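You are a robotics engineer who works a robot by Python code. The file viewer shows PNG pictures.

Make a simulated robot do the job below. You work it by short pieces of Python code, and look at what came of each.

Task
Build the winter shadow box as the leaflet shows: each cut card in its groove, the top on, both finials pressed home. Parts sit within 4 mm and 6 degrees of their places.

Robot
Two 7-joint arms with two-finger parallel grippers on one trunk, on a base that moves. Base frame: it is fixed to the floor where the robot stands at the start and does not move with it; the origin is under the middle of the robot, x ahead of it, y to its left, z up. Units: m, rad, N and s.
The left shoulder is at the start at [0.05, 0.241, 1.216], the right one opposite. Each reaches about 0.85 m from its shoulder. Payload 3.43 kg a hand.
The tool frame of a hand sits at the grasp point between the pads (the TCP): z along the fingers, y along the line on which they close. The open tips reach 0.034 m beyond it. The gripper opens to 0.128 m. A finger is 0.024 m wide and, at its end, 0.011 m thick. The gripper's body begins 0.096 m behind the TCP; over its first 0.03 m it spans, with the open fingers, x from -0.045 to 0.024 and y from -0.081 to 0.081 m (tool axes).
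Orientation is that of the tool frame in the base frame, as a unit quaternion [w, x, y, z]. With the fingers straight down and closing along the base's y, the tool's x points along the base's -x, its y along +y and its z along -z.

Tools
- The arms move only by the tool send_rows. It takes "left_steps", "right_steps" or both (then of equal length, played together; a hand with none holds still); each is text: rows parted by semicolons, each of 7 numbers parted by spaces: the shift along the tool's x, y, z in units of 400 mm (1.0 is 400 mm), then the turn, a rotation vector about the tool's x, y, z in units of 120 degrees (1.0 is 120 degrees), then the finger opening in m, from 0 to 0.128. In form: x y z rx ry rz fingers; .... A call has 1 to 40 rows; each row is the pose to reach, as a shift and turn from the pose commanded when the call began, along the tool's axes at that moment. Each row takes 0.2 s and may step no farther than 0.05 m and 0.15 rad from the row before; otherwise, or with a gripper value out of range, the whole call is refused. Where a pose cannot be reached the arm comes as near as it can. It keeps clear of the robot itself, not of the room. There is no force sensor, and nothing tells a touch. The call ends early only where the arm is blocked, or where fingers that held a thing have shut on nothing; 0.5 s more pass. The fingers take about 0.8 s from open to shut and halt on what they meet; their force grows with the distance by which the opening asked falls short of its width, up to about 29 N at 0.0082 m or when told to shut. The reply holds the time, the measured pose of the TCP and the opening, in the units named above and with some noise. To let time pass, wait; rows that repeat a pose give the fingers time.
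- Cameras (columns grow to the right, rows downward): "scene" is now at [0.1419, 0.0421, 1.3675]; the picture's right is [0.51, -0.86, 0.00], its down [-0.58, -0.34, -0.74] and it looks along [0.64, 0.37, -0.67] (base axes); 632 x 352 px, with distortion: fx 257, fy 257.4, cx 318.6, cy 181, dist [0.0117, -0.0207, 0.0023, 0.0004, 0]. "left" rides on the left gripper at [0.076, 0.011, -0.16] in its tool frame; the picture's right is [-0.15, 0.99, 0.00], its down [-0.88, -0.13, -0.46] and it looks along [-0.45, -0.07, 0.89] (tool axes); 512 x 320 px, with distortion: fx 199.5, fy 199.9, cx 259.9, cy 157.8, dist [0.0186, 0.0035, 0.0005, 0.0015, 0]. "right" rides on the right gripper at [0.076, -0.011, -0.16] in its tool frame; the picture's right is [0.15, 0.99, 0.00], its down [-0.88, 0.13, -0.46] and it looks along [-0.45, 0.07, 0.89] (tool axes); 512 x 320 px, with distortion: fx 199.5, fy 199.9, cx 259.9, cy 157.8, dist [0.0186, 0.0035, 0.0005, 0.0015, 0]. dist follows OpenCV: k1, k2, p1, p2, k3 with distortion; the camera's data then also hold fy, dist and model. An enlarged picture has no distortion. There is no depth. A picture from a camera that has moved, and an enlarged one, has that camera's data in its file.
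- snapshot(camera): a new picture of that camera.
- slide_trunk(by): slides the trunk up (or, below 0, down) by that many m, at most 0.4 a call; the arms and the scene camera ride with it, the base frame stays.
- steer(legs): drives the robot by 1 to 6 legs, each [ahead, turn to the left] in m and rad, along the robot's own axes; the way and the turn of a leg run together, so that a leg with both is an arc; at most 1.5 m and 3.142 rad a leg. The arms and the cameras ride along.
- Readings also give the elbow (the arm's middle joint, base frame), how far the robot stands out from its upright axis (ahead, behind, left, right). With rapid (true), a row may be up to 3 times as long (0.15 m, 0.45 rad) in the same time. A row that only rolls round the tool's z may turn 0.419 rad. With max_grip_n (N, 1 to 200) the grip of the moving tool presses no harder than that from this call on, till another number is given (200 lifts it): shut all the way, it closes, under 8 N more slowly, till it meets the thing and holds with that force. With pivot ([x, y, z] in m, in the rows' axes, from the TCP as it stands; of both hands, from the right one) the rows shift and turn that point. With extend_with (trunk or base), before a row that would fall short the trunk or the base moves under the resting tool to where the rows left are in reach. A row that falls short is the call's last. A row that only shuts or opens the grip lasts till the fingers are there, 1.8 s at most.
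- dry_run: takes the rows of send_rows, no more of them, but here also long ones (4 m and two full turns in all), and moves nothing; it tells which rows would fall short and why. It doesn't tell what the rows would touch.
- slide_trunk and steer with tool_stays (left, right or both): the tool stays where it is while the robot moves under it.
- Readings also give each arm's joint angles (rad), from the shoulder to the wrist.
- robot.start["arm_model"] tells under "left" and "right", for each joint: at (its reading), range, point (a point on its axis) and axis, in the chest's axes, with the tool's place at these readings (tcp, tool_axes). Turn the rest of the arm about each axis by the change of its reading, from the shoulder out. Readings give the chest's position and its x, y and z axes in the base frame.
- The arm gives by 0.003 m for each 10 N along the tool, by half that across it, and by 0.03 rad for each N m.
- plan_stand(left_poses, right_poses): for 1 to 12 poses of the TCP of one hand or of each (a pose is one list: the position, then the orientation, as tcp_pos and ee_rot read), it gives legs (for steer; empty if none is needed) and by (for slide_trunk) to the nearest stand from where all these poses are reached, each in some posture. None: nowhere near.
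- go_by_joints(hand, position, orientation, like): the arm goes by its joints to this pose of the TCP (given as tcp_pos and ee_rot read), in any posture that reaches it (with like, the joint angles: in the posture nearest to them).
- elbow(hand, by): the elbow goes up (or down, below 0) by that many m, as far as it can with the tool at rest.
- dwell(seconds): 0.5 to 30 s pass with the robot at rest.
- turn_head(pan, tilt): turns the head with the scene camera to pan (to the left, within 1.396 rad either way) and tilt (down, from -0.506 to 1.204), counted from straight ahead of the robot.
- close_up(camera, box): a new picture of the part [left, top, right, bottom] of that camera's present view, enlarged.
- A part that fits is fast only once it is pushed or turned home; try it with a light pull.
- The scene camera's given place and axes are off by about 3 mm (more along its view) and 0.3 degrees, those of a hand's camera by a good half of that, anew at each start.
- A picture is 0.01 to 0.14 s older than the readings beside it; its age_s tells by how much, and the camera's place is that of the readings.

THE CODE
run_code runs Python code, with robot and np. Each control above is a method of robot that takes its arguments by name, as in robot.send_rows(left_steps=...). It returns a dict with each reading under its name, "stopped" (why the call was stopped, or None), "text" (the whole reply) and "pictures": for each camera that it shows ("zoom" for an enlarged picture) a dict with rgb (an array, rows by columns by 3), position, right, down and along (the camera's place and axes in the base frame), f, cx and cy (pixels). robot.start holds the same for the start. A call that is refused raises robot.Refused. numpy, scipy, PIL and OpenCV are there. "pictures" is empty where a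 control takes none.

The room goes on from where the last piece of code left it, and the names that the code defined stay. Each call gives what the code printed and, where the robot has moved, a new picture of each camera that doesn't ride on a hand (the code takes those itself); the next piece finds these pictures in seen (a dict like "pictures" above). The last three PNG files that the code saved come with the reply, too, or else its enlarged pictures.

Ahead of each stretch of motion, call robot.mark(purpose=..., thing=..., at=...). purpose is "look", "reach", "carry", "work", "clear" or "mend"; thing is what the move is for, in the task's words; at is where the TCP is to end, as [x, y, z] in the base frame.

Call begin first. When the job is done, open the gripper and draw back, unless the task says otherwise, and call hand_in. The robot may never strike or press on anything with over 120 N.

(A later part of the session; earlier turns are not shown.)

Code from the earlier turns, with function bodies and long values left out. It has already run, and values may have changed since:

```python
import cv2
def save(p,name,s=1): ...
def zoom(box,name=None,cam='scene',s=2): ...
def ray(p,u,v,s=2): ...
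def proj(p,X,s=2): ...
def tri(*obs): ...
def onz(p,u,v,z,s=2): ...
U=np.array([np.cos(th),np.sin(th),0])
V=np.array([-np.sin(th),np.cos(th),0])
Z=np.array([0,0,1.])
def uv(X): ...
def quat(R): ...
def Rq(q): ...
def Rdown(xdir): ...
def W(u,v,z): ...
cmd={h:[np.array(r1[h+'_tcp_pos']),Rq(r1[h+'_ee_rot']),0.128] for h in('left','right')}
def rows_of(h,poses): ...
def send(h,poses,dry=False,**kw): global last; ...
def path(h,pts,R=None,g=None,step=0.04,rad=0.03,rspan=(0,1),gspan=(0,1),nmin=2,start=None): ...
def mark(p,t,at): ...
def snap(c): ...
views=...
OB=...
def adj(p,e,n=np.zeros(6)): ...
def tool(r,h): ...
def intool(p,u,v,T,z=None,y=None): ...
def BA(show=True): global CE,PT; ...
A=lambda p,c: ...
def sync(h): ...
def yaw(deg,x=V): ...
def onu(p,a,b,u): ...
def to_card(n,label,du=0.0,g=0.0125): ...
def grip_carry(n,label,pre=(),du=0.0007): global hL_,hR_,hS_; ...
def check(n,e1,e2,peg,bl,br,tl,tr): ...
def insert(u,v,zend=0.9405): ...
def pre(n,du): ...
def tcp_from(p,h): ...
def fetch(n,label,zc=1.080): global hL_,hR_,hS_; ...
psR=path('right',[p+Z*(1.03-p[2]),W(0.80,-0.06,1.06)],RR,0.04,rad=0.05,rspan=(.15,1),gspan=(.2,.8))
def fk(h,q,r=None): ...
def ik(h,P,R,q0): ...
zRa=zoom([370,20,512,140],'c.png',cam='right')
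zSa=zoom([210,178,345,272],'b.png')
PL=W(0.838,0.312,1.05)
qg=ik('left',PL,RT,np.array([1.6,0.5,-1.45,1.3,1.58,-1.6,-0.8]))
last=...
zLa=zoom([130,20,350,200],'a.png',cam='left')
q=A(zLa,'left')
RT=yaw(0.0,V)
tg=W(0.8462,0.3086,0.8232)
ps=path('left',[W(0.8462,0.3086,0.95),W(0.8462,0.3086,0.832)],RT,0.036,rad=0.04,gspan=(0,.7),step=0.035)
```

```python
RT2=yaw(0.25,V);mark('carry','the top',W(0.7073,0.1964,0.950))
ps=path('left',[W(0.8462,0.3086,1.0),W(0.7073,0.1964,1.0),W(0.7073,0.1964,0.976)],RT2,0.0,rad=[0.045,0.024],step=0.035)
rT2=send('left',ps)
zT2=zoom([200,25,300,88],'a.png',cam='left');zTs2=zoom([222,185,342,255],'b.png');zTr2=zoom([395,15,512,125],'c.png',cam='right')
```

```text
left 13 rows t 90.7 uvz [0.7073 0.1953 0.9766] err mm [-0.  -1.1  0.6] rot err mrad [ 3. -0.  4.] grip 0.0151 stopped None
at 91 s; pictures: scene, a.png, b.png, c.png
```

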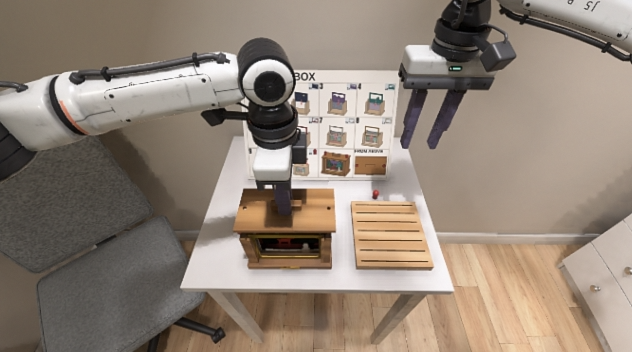

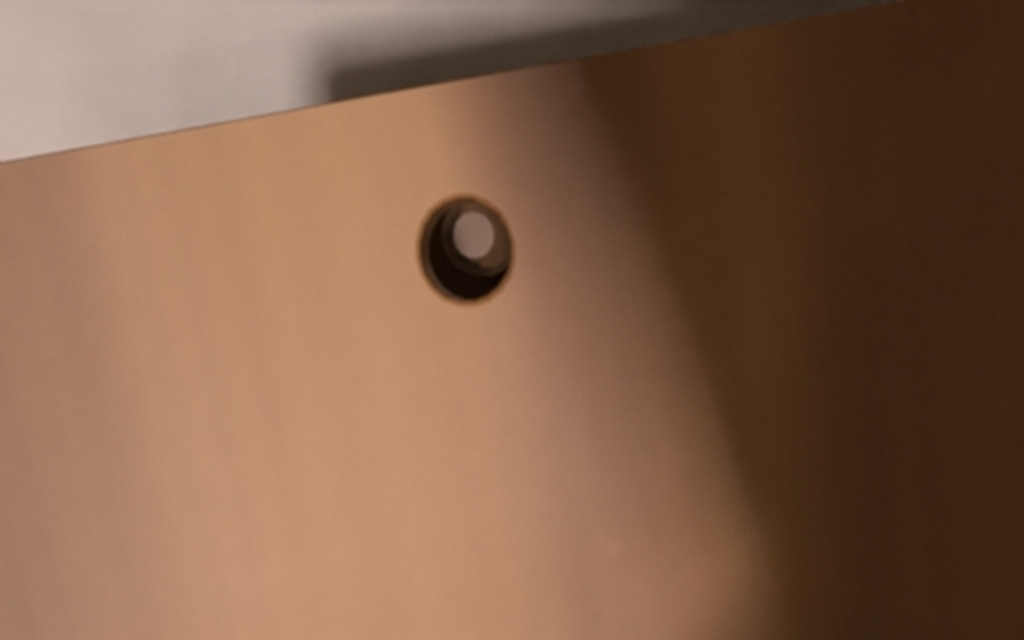

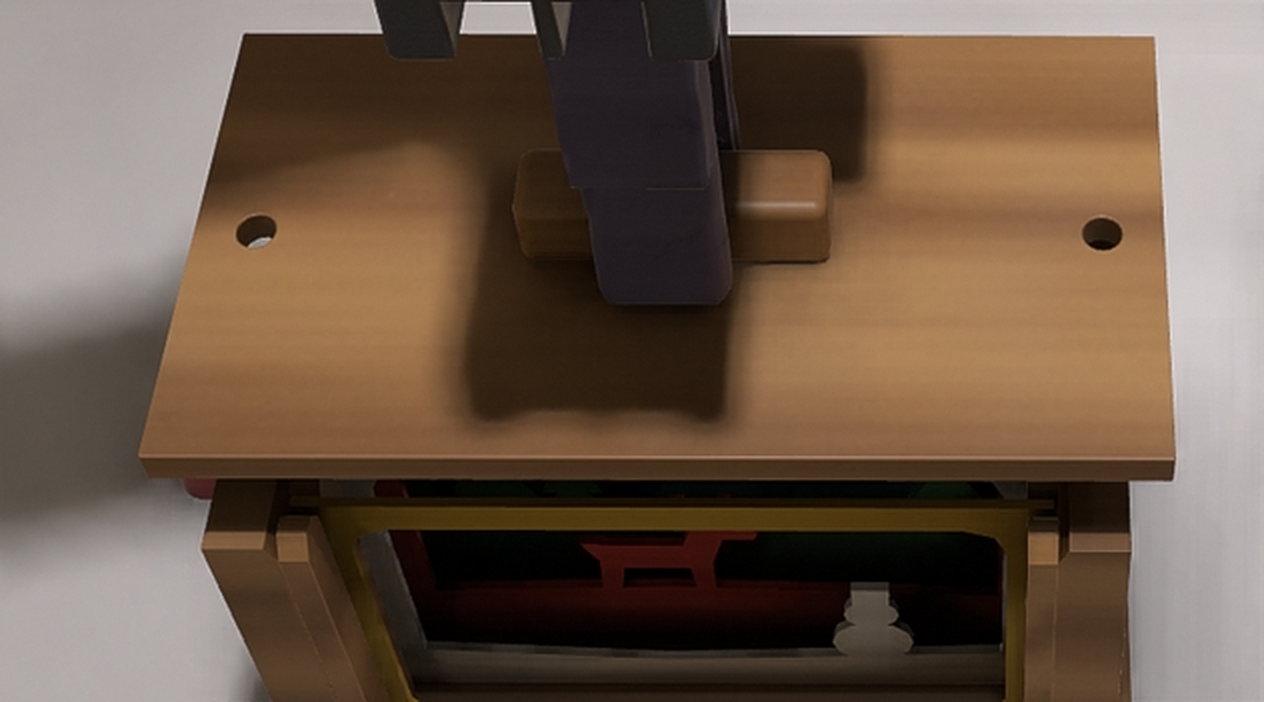

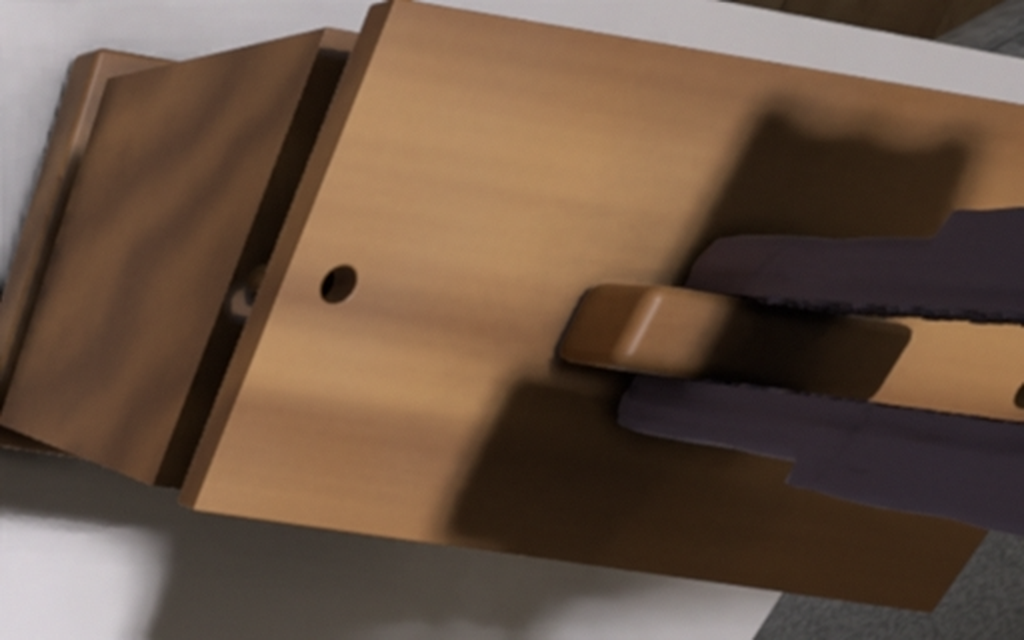

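```python
q=A(zT2,'left');print('peg-hole left mm',1000*uv(onz(q,473,235,.9259)-onz(q,466,249,.9385)))
qs=A(zTs2,'scene');qr=A(zTr2,'right')
for n,a,b in [('hR',(1102,233),(338,284)),('tBR',(1154,37),(194,510)),('tBL',(245,34),(933,611)),('RFo',(1131,552),(324,28))]:
    t=tri((qs,*a),(qr,*b));print(n,uv(t[0]),t[1])
print('scene holes',uv(onz(qs,256,231,.938)),uv(onz(qs,1102,233,.938)),'walls',uv(onz(qs,202,548,.9055)),uv(onz(qs,1131,552,.9055)))
print('pegs',uv(PT['pL']),uv(PT['pR']))
```

```text
peg-hole left mm [  0.1233   1.4202 -12.6   ]
hR [0.7081 0.1119 0.9391] [np.float64(0.4), np.float64(0.4)]
tBR [0.7586 0.1002 0.9388] [np.float64(0.0), np.float64(0.0)]
tBL [0.7565 0.2896 0.9404] [np.float64(0.2), np.float64(0.2)]
RFo [0.6575 0.1064 0.9049] [np.float64(0.0), np.float64(0.0)]
scene holes [0.7086 0.2786 0.938 ] [0.7092 0.1121 0.938 ] walls [0.6569 0.286  0.9055] [0.6572 0.1065 0.9055]
pegs [0.7069 0.2791 0.9259] [0.7076 0.1136 0.9256]
at 91 s; pictures: none, as the robot has not moved
```

```python
RT2=yaw(0.08,V)
rT3=send('left',[(W(0.7072,0.1979,z),RT2,0.0) for z in (0.974,0.970,0.965,0.959,0.953,0.9488)])
zT3=zoom([200,25,300,88],'a.png',cam='left');zTs3=zoom([222,190,342,260],'b.png');zTr3=zoom([380,15,512,125],'c.png',cam='right')
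```

```text
left 6 rows t 92.2 uvz [0.7083 0.1991 0.95  ] err mm [1.1 1.2 1.2] rot err mrad [ 1. -2.  4.] grip 0.0151 stopped None
at 92 s; pictures: scene, a.png, b.png, c.png
```

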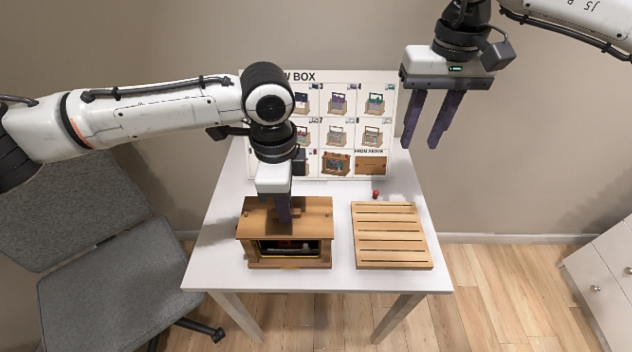

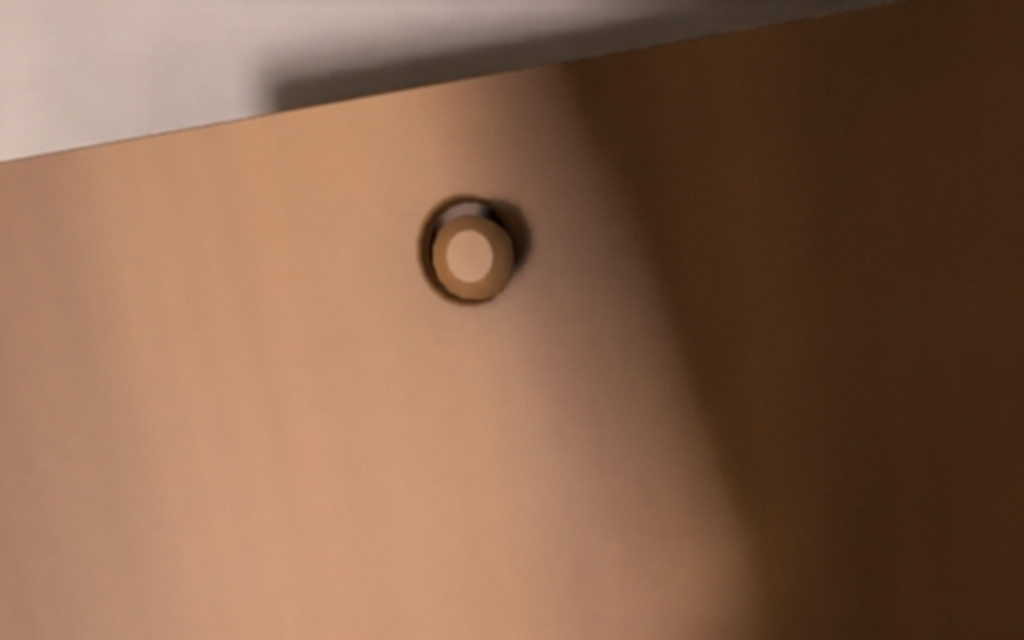

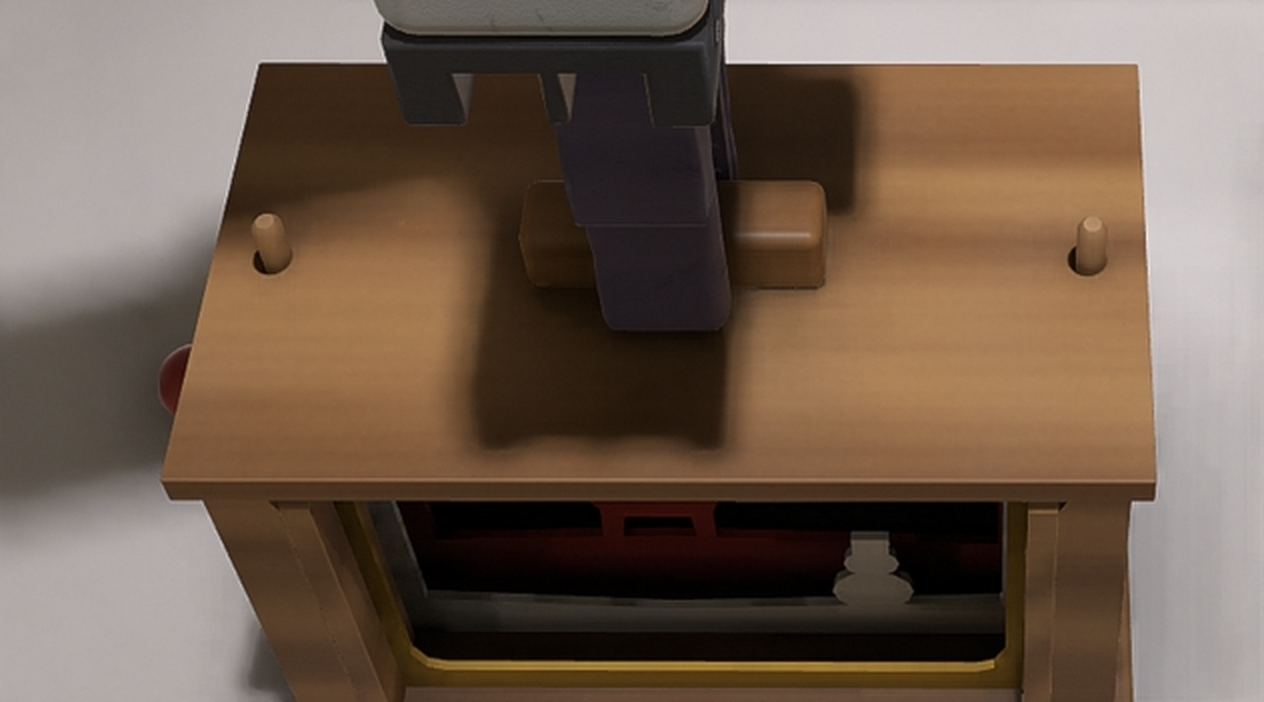

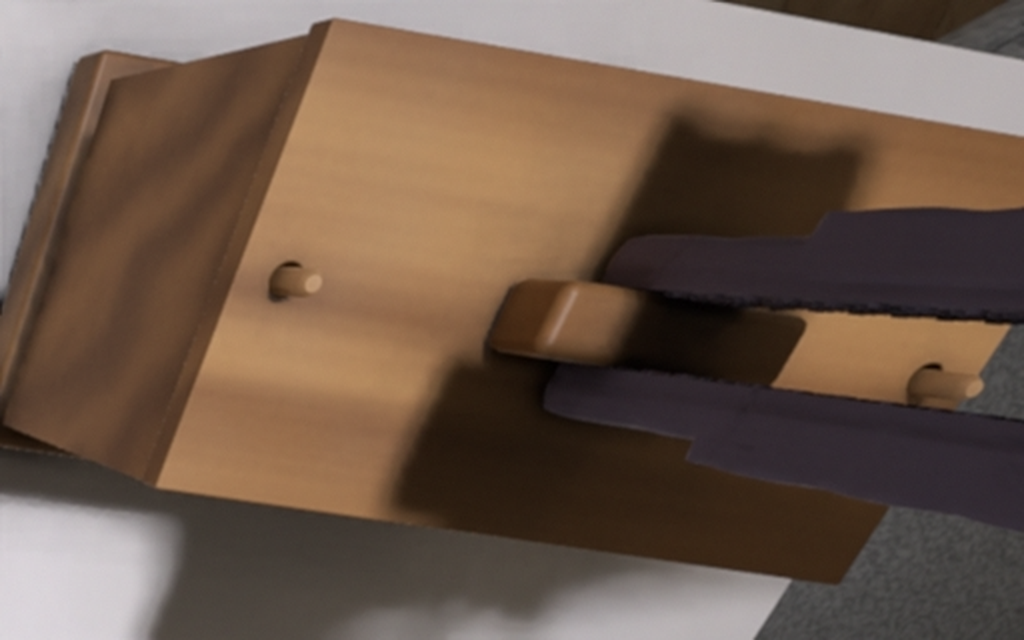

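```python
p=cmd['left'][0];mark('clear','the top',p+Z*0.03)
send('left',[(p,RT2,0.036)])
F1=(0.7463,0.3309);mark('reach','left finial',W(*F1,0.8235))
rF=send('left',path('left',[p+Z*(0.995-p[2]),W(*F1,0.995),W(*F1,0.848)],RT,0.036,rad=[0.03,0.03],step=0.035))
zF=zoom([210,85,310,160],'a.png',cam='left');zFs=zoom([205,185,342,275],'b.png');zFr=zoom([380,15,512,145],'c.png',cam='right')
```

```text
left 1 rows t 93.0 uvz [0.7075 0.1988 0.9489] err mm [0.3 0.9 0.1] rot err mrad [ 1. -2.  4.] grip 0.0364 stopped None
left 12 rows t 95.8 uvz [0.7464 0.3291 0.8472] err mm [ 0.1 -1.8 -0.8] rot err mrad [ 1. -2.  4.] grip 0.0364 stopped None
at 96 s; pictures: scene, a.png, b.png, c.png
```

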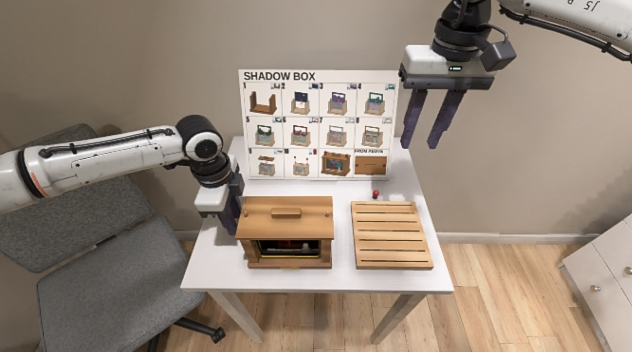

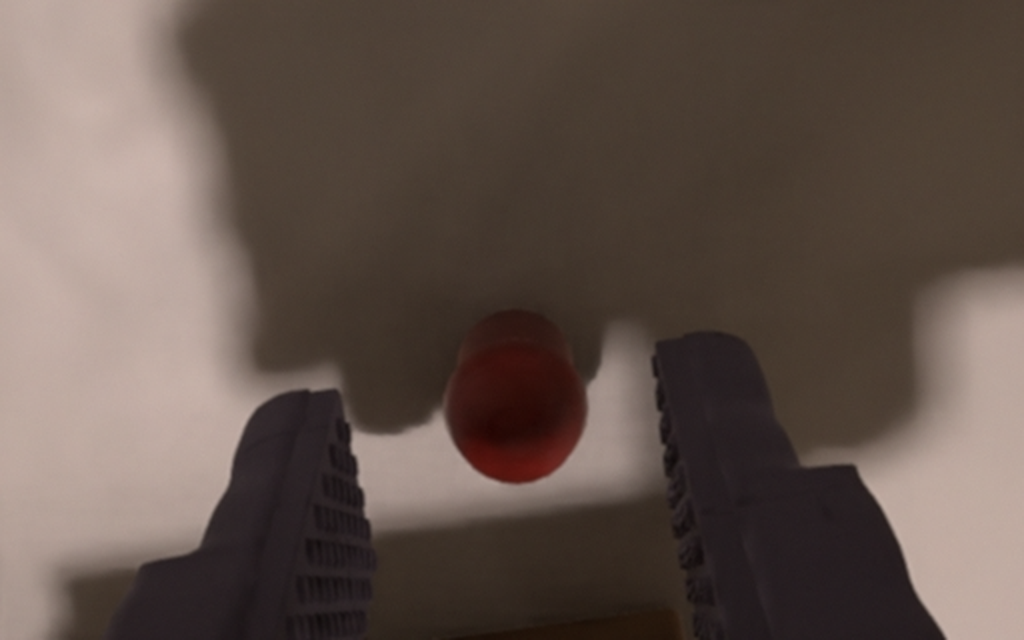

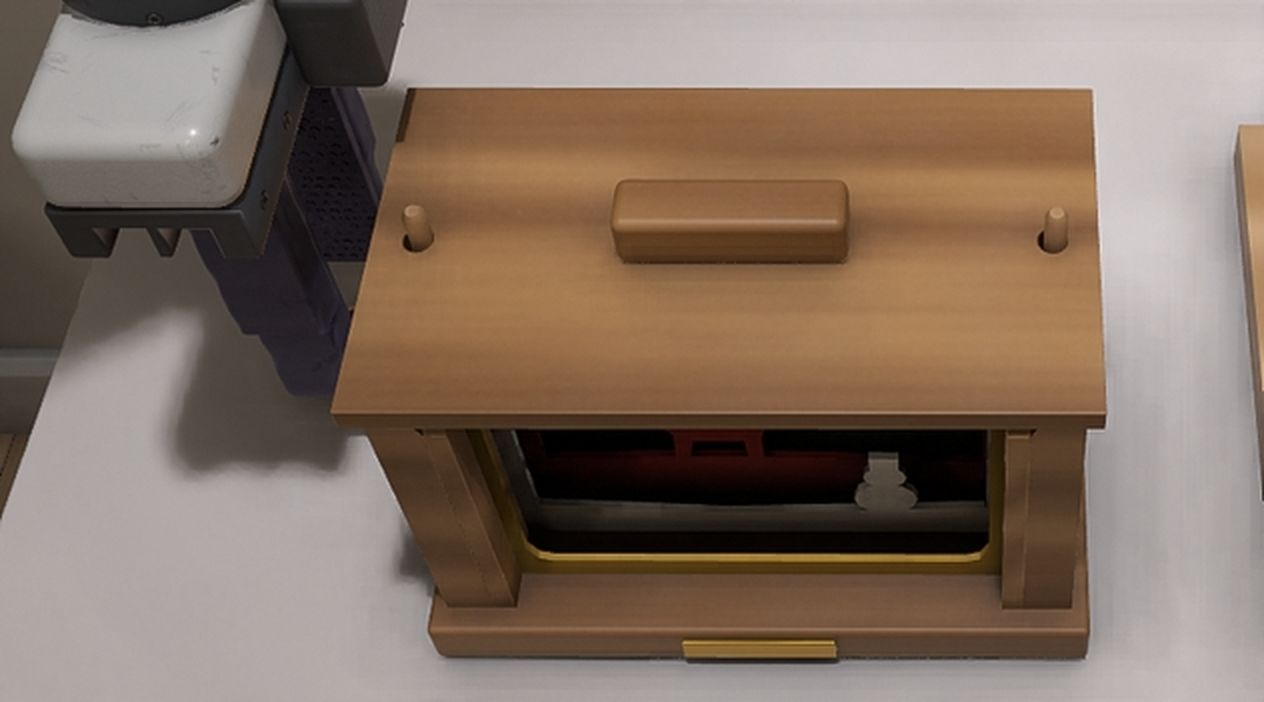

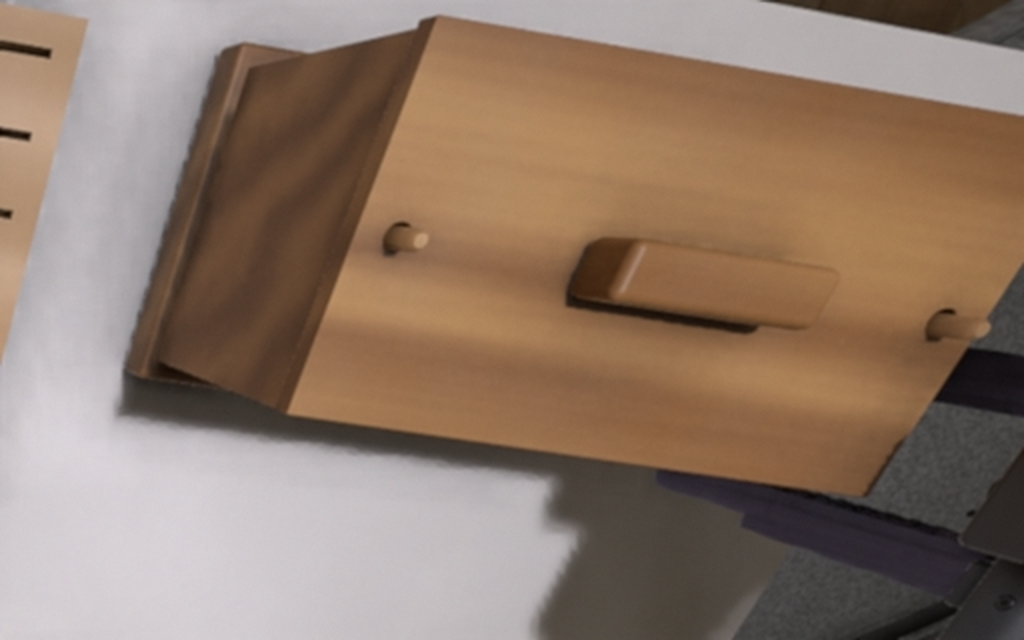

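```python
qs=A(zFs,'scene');qr=A(zFr,'right')
for n,a,b in [('FR',(1106,415),(439,16)),('BR',(1092,90),(287,413)),('BL',(409,88),(868,495)),('pL',(414,210),(985,328)),('pR',(1057,211),(422,240))]:
    t=tri((qs,*a),(qr,*b));print(n,uv(t[0]),t[1])
q=A(zF,'left');T=tcp_from(zF,'left');print(uv(T[0]))
a=intool(q,338,390,T,z=.033);b=intool(q,657,342,T,z=.033);c=intool(q,516,408,T,z=.848-.798);print(a,b,(a+b)/2,c)
print('dia',np.linalg.norm(intool(q,445,408,T,z=.05)-intool(q,587,408,T,z=.05)),np.linalg.norm(intool(q,459,360,T,z=.066)-intool(q,572,360,T,z=.066)))
```

```text
FR [0.657  0.1021 0.9133] [np.float64(0.3), np.float64(0.3)]
BR [0.7577 0.1025 0.913 ] [np.float64(0.2), np.float64(0.2)]
BL [0.756  0.2919 0.9144] [np.float64(0.2), np.float64(0.2)]
pL [0.7067 0.2783 0.9271] [np.float64(0.1), np.float64(0.1)]
pR [0.7078 0.1134 0.9264] [np.float64(0.1), np.float64(0.1)]
[0.7451 0.333  0.8474]
[ 0.0109 -0.0183  0.033 ] [0.0112 0.0199 0.033 ] [0.011  0.0008 0.033 ] [-0.0007  0.0016  0.05  ]
dia 0.018480928255413684 0.015611861352887392
at 96 s; pictures: none, as the robot has not moved
```

```python
F1=(0.7470,0.3308)
rG=send('left',[(W(*F1,0.842),RT,0.032),(W(*F1,0.832),RT,0.028),(W(*F1,0.8240),RT,0.028),(W(*F1,0.8240),RT,0.0)],max_grip_n=20)
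zG=zoom([210,85,310,160],'a.png',cam='left')
if not rG['stopped'] and 0.013<rG['left_grip_width']<0.02:
    P1=(0.7070,0.2790);mark('carry','left finial',W(*P1,0.966))
    rH=send('left',path('left',[W(*F1,0.995),W(*P1,0.995),W(*P1,0.977)],RT,0.0,rad=[0.03,0.018],step=0.035))
    zH=zoom([210,85,310,160],'b.png',cam='left');zHr=zoom([425,70,512,125],'c.png',cam='right');zHs=zoom([200,175,305,235])
```

```text
left 4 rows t 98.0 uvz [0.7473 0.3311 0.8244] err mm [0.3 0.3 0.4] rot err mrad [ 4. -2. -2.] grip 0.0175 stopped None
left 9 rows t 100.2 uvz [0.7079 0.2786 0.9786] err mm [ 0.9 -0.4  1.6] rot err mrad [ 4.  1. -2.] grip 0.0175 stopped None
at 100 s; pictures: scene, a.png, b.png, c.png
```

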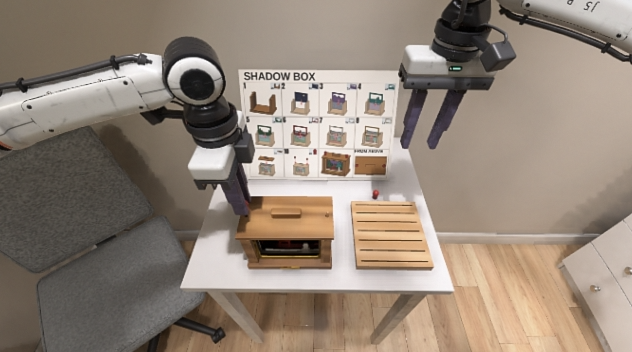

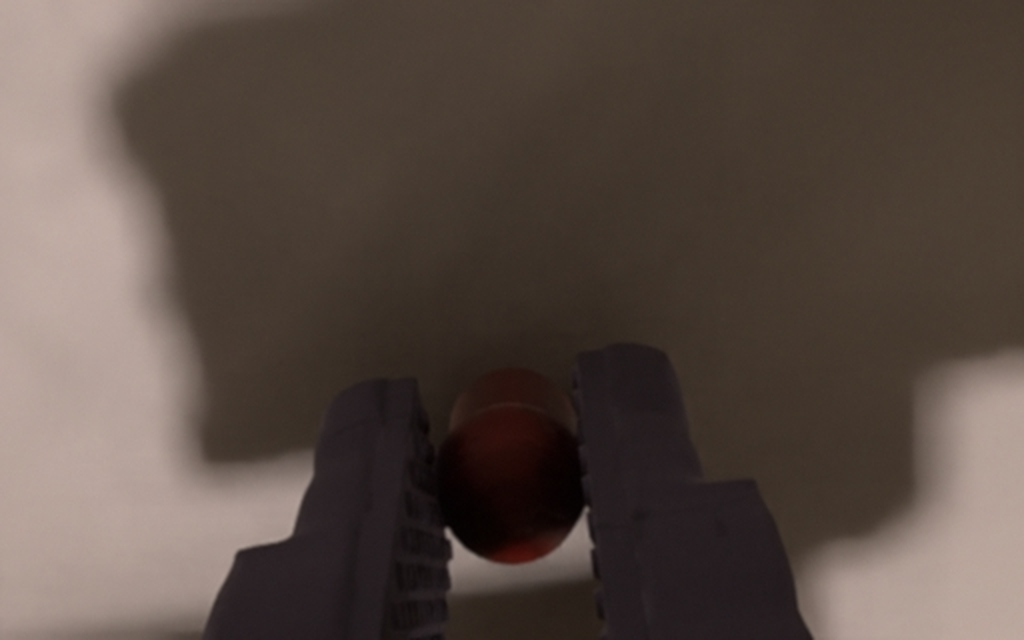

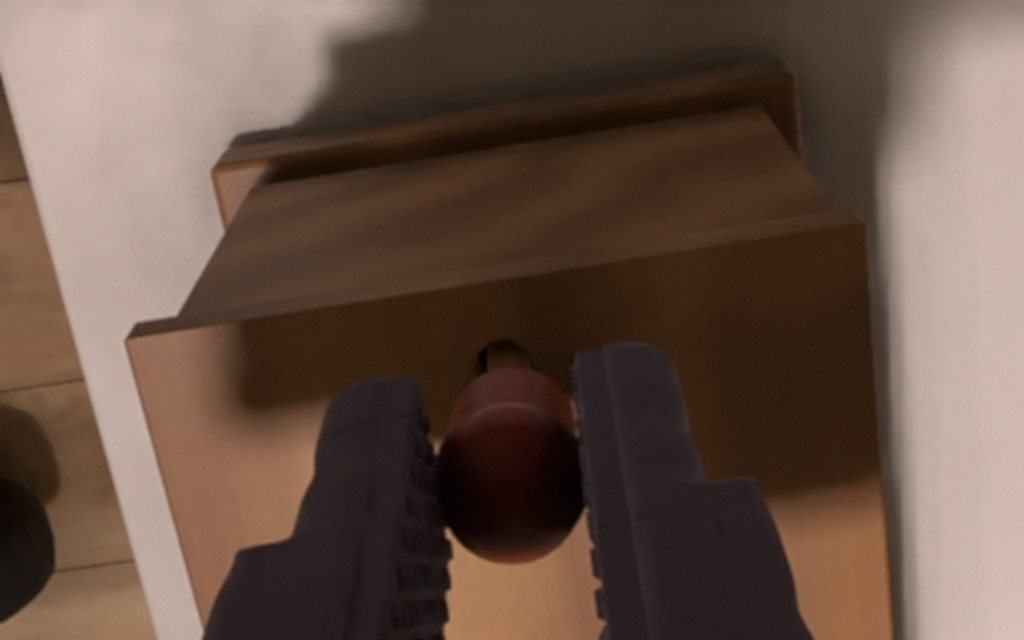

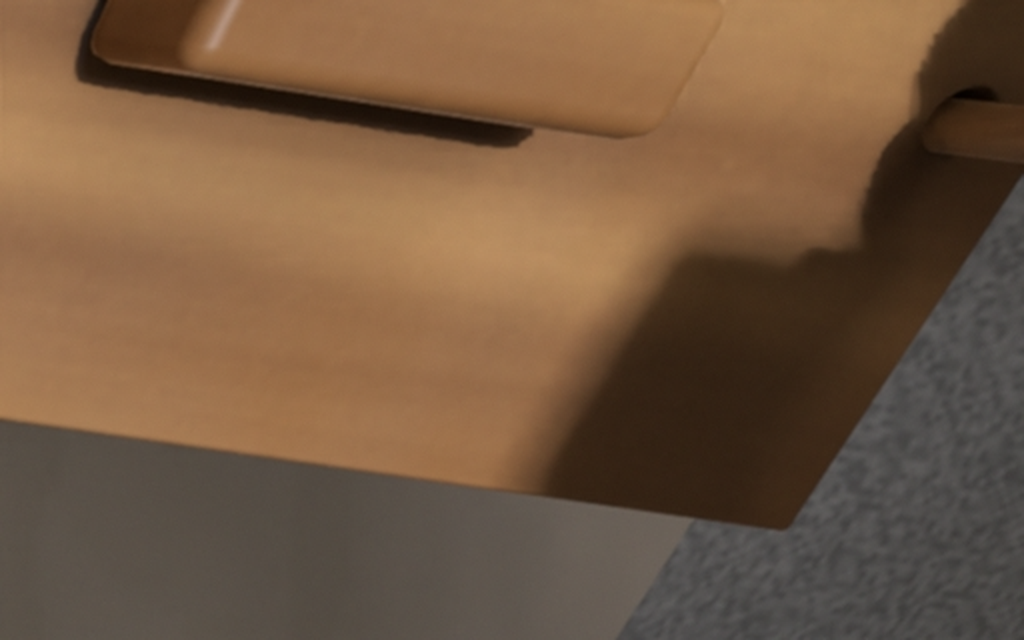

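```python
def bright(p,g=0.6): return (255*(p['rgb']/255.)**g).astype(np.uint8)
def overlay(p,c,circs,name,g=0.6,crop=None):
    q=A(p,c);im=cv2.resize(bright(p,g),None,fx=4,fy=4,interpolation=cv2.INTER_CUBIC)
    for C,r,col in circs:
        a=np.linspace(0,2*np.pi,24,endpoint=False)
        for x in proj(q,C+r*(np.outer(np.cos(a),U)+np.outer(np.sin(a),V)),4): cv2.circle(im,(int(round(x[0])),int(round(x[1]))),1,col,-1)
    if crop: im=im[crop[1]*2:crop[3]*2,crop[0]*2:crop[2]*2]
    save(im,name)
q=A(zH,'left');T=tcp_from(zH,'left');print(uv(T[0]))
# tool height from the known 100 mm edge of the top
for z in (.911,.9125,.914): a=onz(q,126,339,z);b=onz(q,865,224,z);print(z,np.linalg.norm(a-b),uv(a),uv(b))
zb=T[0][2]-0.0445
foot=onz(q,506,368,zb)-V*0.0075;ball=onz(q,511,483,T[0][2]-0.026);peg=onz(q,508,366,.9125)
print('foot',uv(foot),uv(onz(q,512,432,zb)),'ball',uv(ball),'peg',uv(peg))
overlay(zH,'left',[(onz(q,512,432,zb),.0078,(0,255,0)),(peg,.003,(0,255,255))],'a.png',crop=(330,280,700,600))
save(bright(zHs,.7),'b.png',2)
```

```text
[0.7068 0.2808 0.98  ]
0.911 0.10260247873229664 [0.6553 0.2918 0.911 ] [0.7579 0.2921 0.911 ]
0.9125 0.10193286546560841 [0.6557 0.2922 0.9125] [0.7576 0.2925 0.9125]
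0.914 0.10126325219892006 [0.6561 0.2926 0.914 ] [0.7574 0.2929 0.914 ]
foot [0.7081 0.2802 0.9355] [0.7076 0.2791 0.9355] ball [0.7075 0.2798 0.954 ] peg [0.7073 0.2802 0.9125]
at 100 s; pictures: a.png, b.png
```

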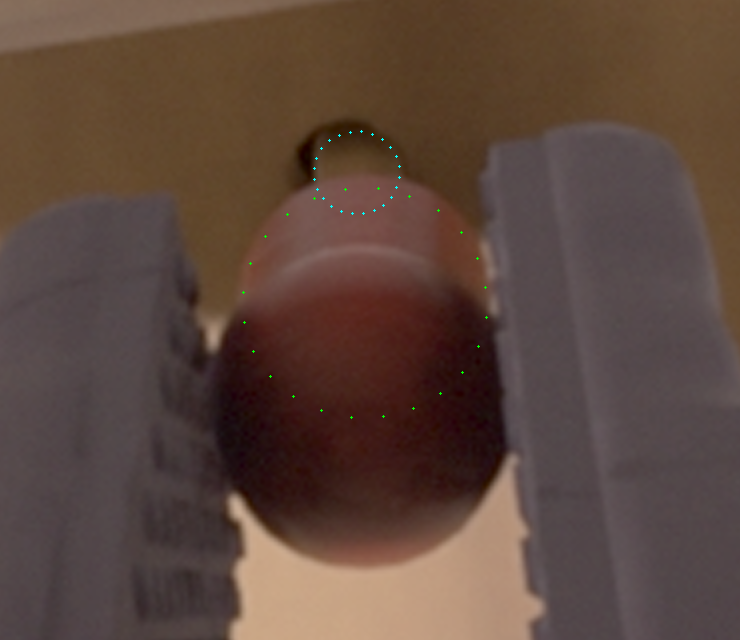

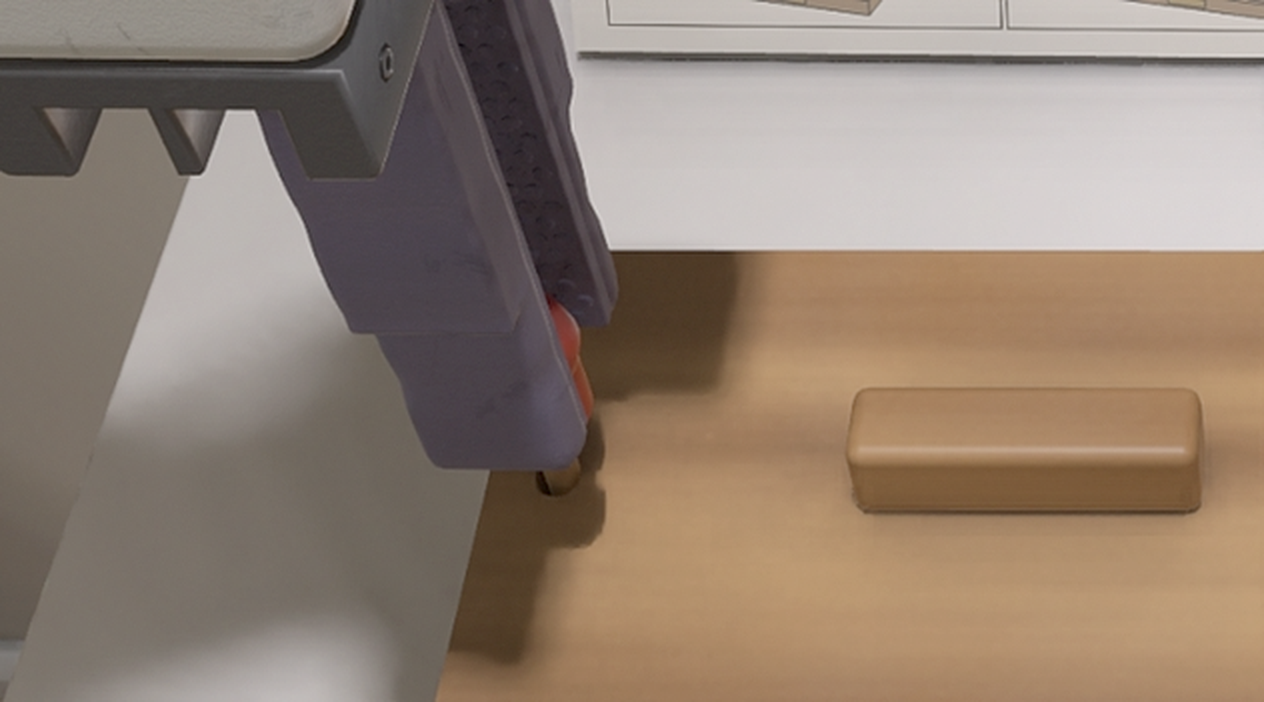

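```python
q=A(zHs,'scene');pg=onz(q,561,478,.913);print(uv(pg))
print(uv(onu(q,594,402,.7075)),uv(onu(q,581,335,.7075)),'finger tip',uv(onz(q,440,468,.943)),uv(onz(q,566,470,.943)))
overlay(zHs,'scene',[(pg,.003,(0,255,255)),(pg+Z*0.0195,.0078,(0,255,0))],'a.png',g=.7,crop=(420,260,700,540))
```

```text
[0.7067 0.2799 0.913 ]
[0.7075 0.2698 0.9351] [0.7075 0.2681 0.9543] finger tip [0.6888 0.29   0.943 ] [0.6885 0.2693 0.943 ]
at 100 s; pictures: a.png
```

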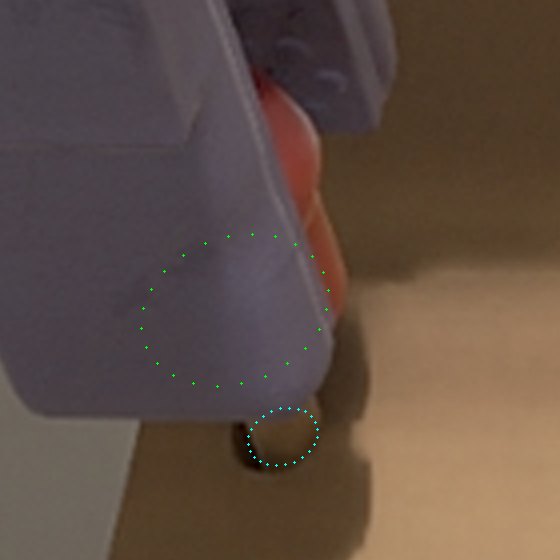

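```python
P1=(0.7065,0.2802)
rH2=send('left',[(W(*P1,z),RT,0.0) for z in (0.975,0.972,0.969,0.9655)])
zH2=zoom([210,85,310,160],cam='left');save(bright(zH2),'a.png',2);zHs2=zoom([200,175,305,235]);save(bright(zHs2,.7),'b.png',2)
```

```text
left 4 rows t 101.2 uvz [0.7073 0.2793 0.9658] err mm [ 0.8 -0.9  0.3] rot err mrad [ 2. -3. -2.] grip 0.0175 stopped None
at 101 s; pictures: scene, a.png, b.png
```

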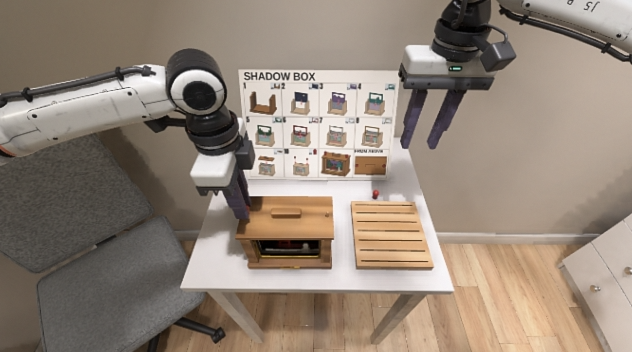

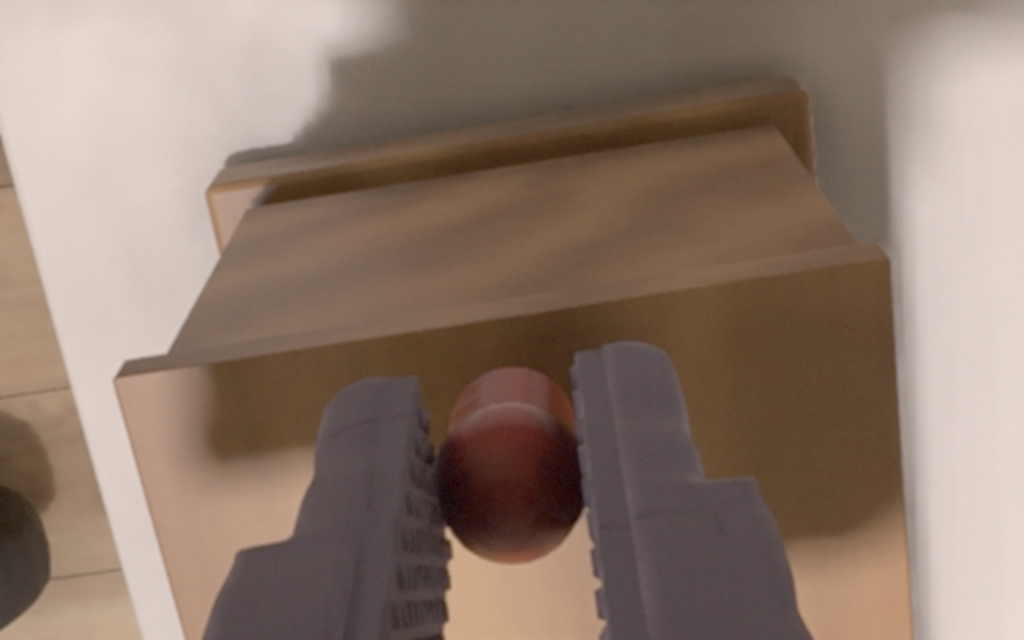

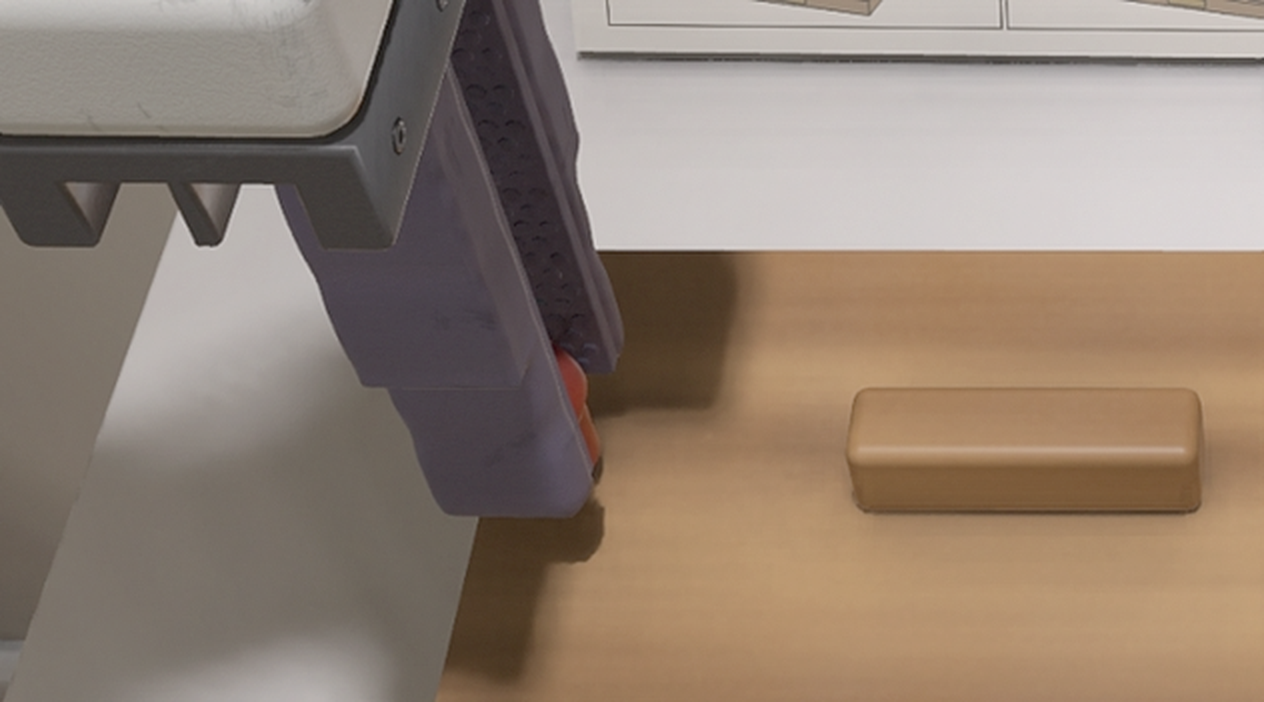

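```python
mark('work','left finial',W(*P1,0.957))
rH3=send('left',[(W(*P1,z),RT,0.0) for z in (0.962,0.9585,0.9555,0.9525)])
zH3=zoom([210,85,310,160],cam='left');save(bright(zH3),'a.png',2);zHs3=zoom([200,175,305,235]);save(bright(zHs3,.7),'b.png',2);zHr3=zoom([425,60,512,115],'c.png',cam='right')
```

```text
left 4 rows t 102.3 uvz [0.7068 0.2798 0.9606] err mm [ 0.3 -0.4  8.1] rot err mrad [ 6. -5. -2.] grip 0.0176 stopped None
at 102 s; pictures: scene, a.png, b.png, c.png
```

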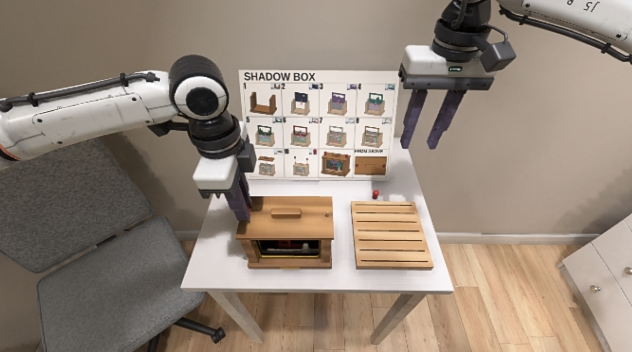

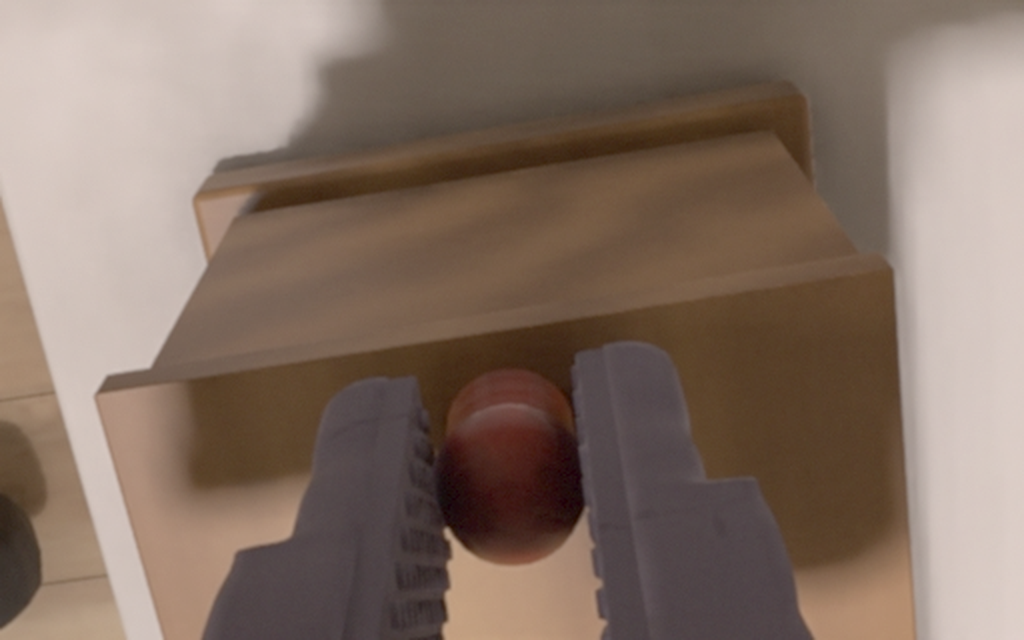

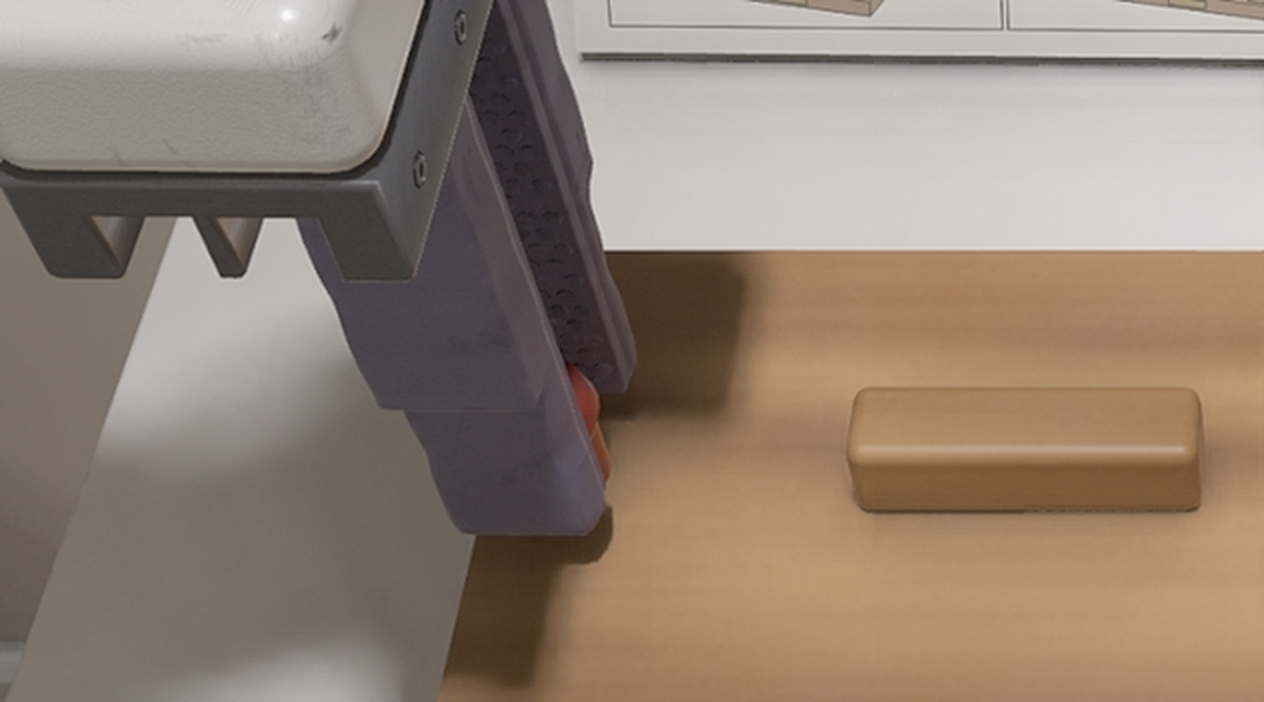

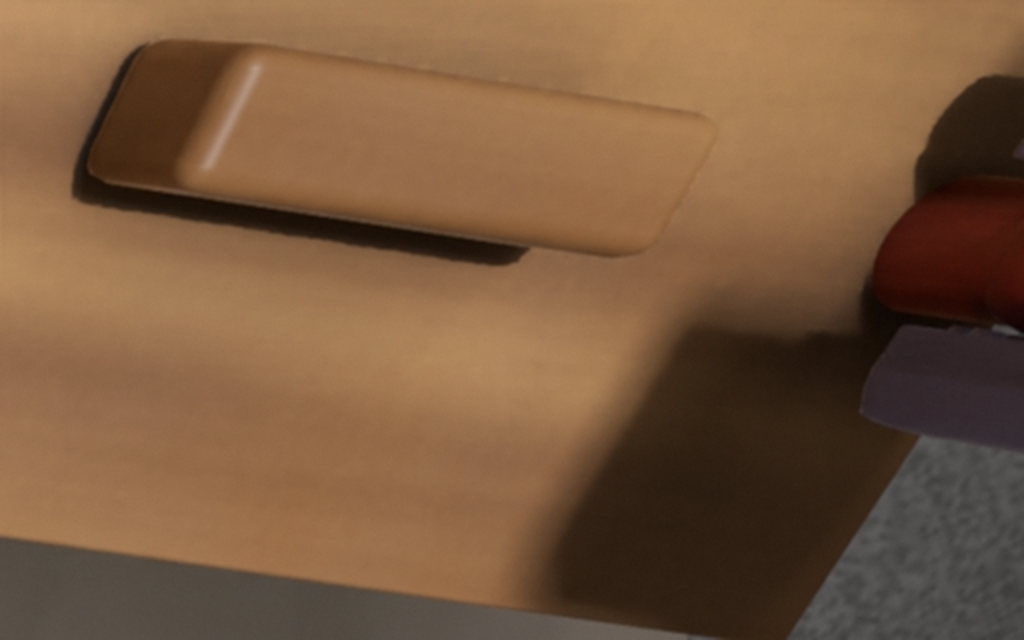

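```python
q0_=A(zHr,'right');q1_=A(zHr3,'right')
print('ref corner',uv(onz(q0_,785,529,.913)),uv(onz(q0_,91,50,.913)),uv(onz(q1_,88,172,.913)))
e=onz(q0_,923,137,.913);print('peg edge',uv(e));pg=e+V*.003
for z in (.913,.915,.917): print(z,uv(onz(q1_,874,272,z)))
overlay(zHr3,'right',[(pg,.0078,(0,255,0)),(pg+Z*.004,.0078,(0,255,255))],'a.png',g=.5,crop=(800,120,1024,400))
overlay(zHr,'right',[(pg,.003,(0,255,0))],'b.png',g=.5,crop=(800,20,1024,260))
for z_,a,b in [(zH,(126,339),(865,224)),(zH2,(115,378),(890,260)),(zH3,(96,394),(893,268))]:
    q=A(z_,'left');T=tcp_from(z_,'left');cz=(T[1].T@(q['position']-T[0]))[2]
    d=np.linalg.norm(intool(q,*a,T,z=.05)-intool(q,*b,T,z=.05));print('top surface below TCP',(0.05-cz)*0.1/d+cz,uv(T[0]))
```

```text
ref corner [0.7568 0.2938 0.913 ] [0.714  0.1705 0.913 ] [0.7137 0.1702 0.913 ]
peg edge [0.7089 0.2784 0.913 ]
0.913 [0.7108 0.2736 0.913 ]
0.915 [0.7109 0.2714 0.915 ]
0.917 [0.711  0.2691 0.917 ]
top surface below TCP 0.06326946017277793 [0.7068 0.2808 0.98  ]
top surface below TCP 0.0508195431586527 [0.7059 0.2815 0.9666]
top surface below TCP 0.0440081895162554 [0.7072 0.2813 0.9587]
at 102 s; pictures: a.png, b.png
```

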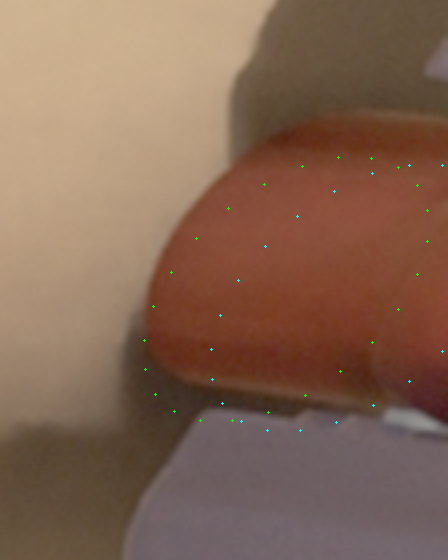

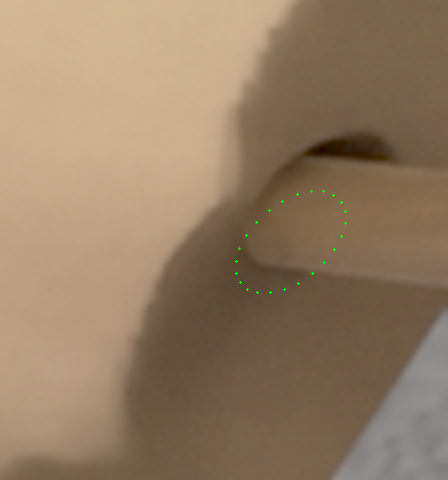

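```python
rH4=send('left',[(W(*P1,z),RT,0.0) for z in (0.957,0.9610)])
zH4=zoom([210,85,310,160],cam='left');save(bright(zH4),'a.png',2);zHs4=zoom([200,175,305,235]);save(bright(zHs4,.7),'b.png',2);zHr4=zoom([425,60,512,115],'c.png',cam='right');print(uv(tcp_from(zH4,'left')[0]))
```

```text
left 2 rows t 103.1 uvz [0.7049 0.2801 0.9586] err mm [-1.6 -0.1 -2.4] rot err mrad [ 4.  1. -4.] grip 0.0174 stopped None
[0.7042 0.2816 0.9594]
at 103 s; pictures: scene, a.png, b.png, c.png
```

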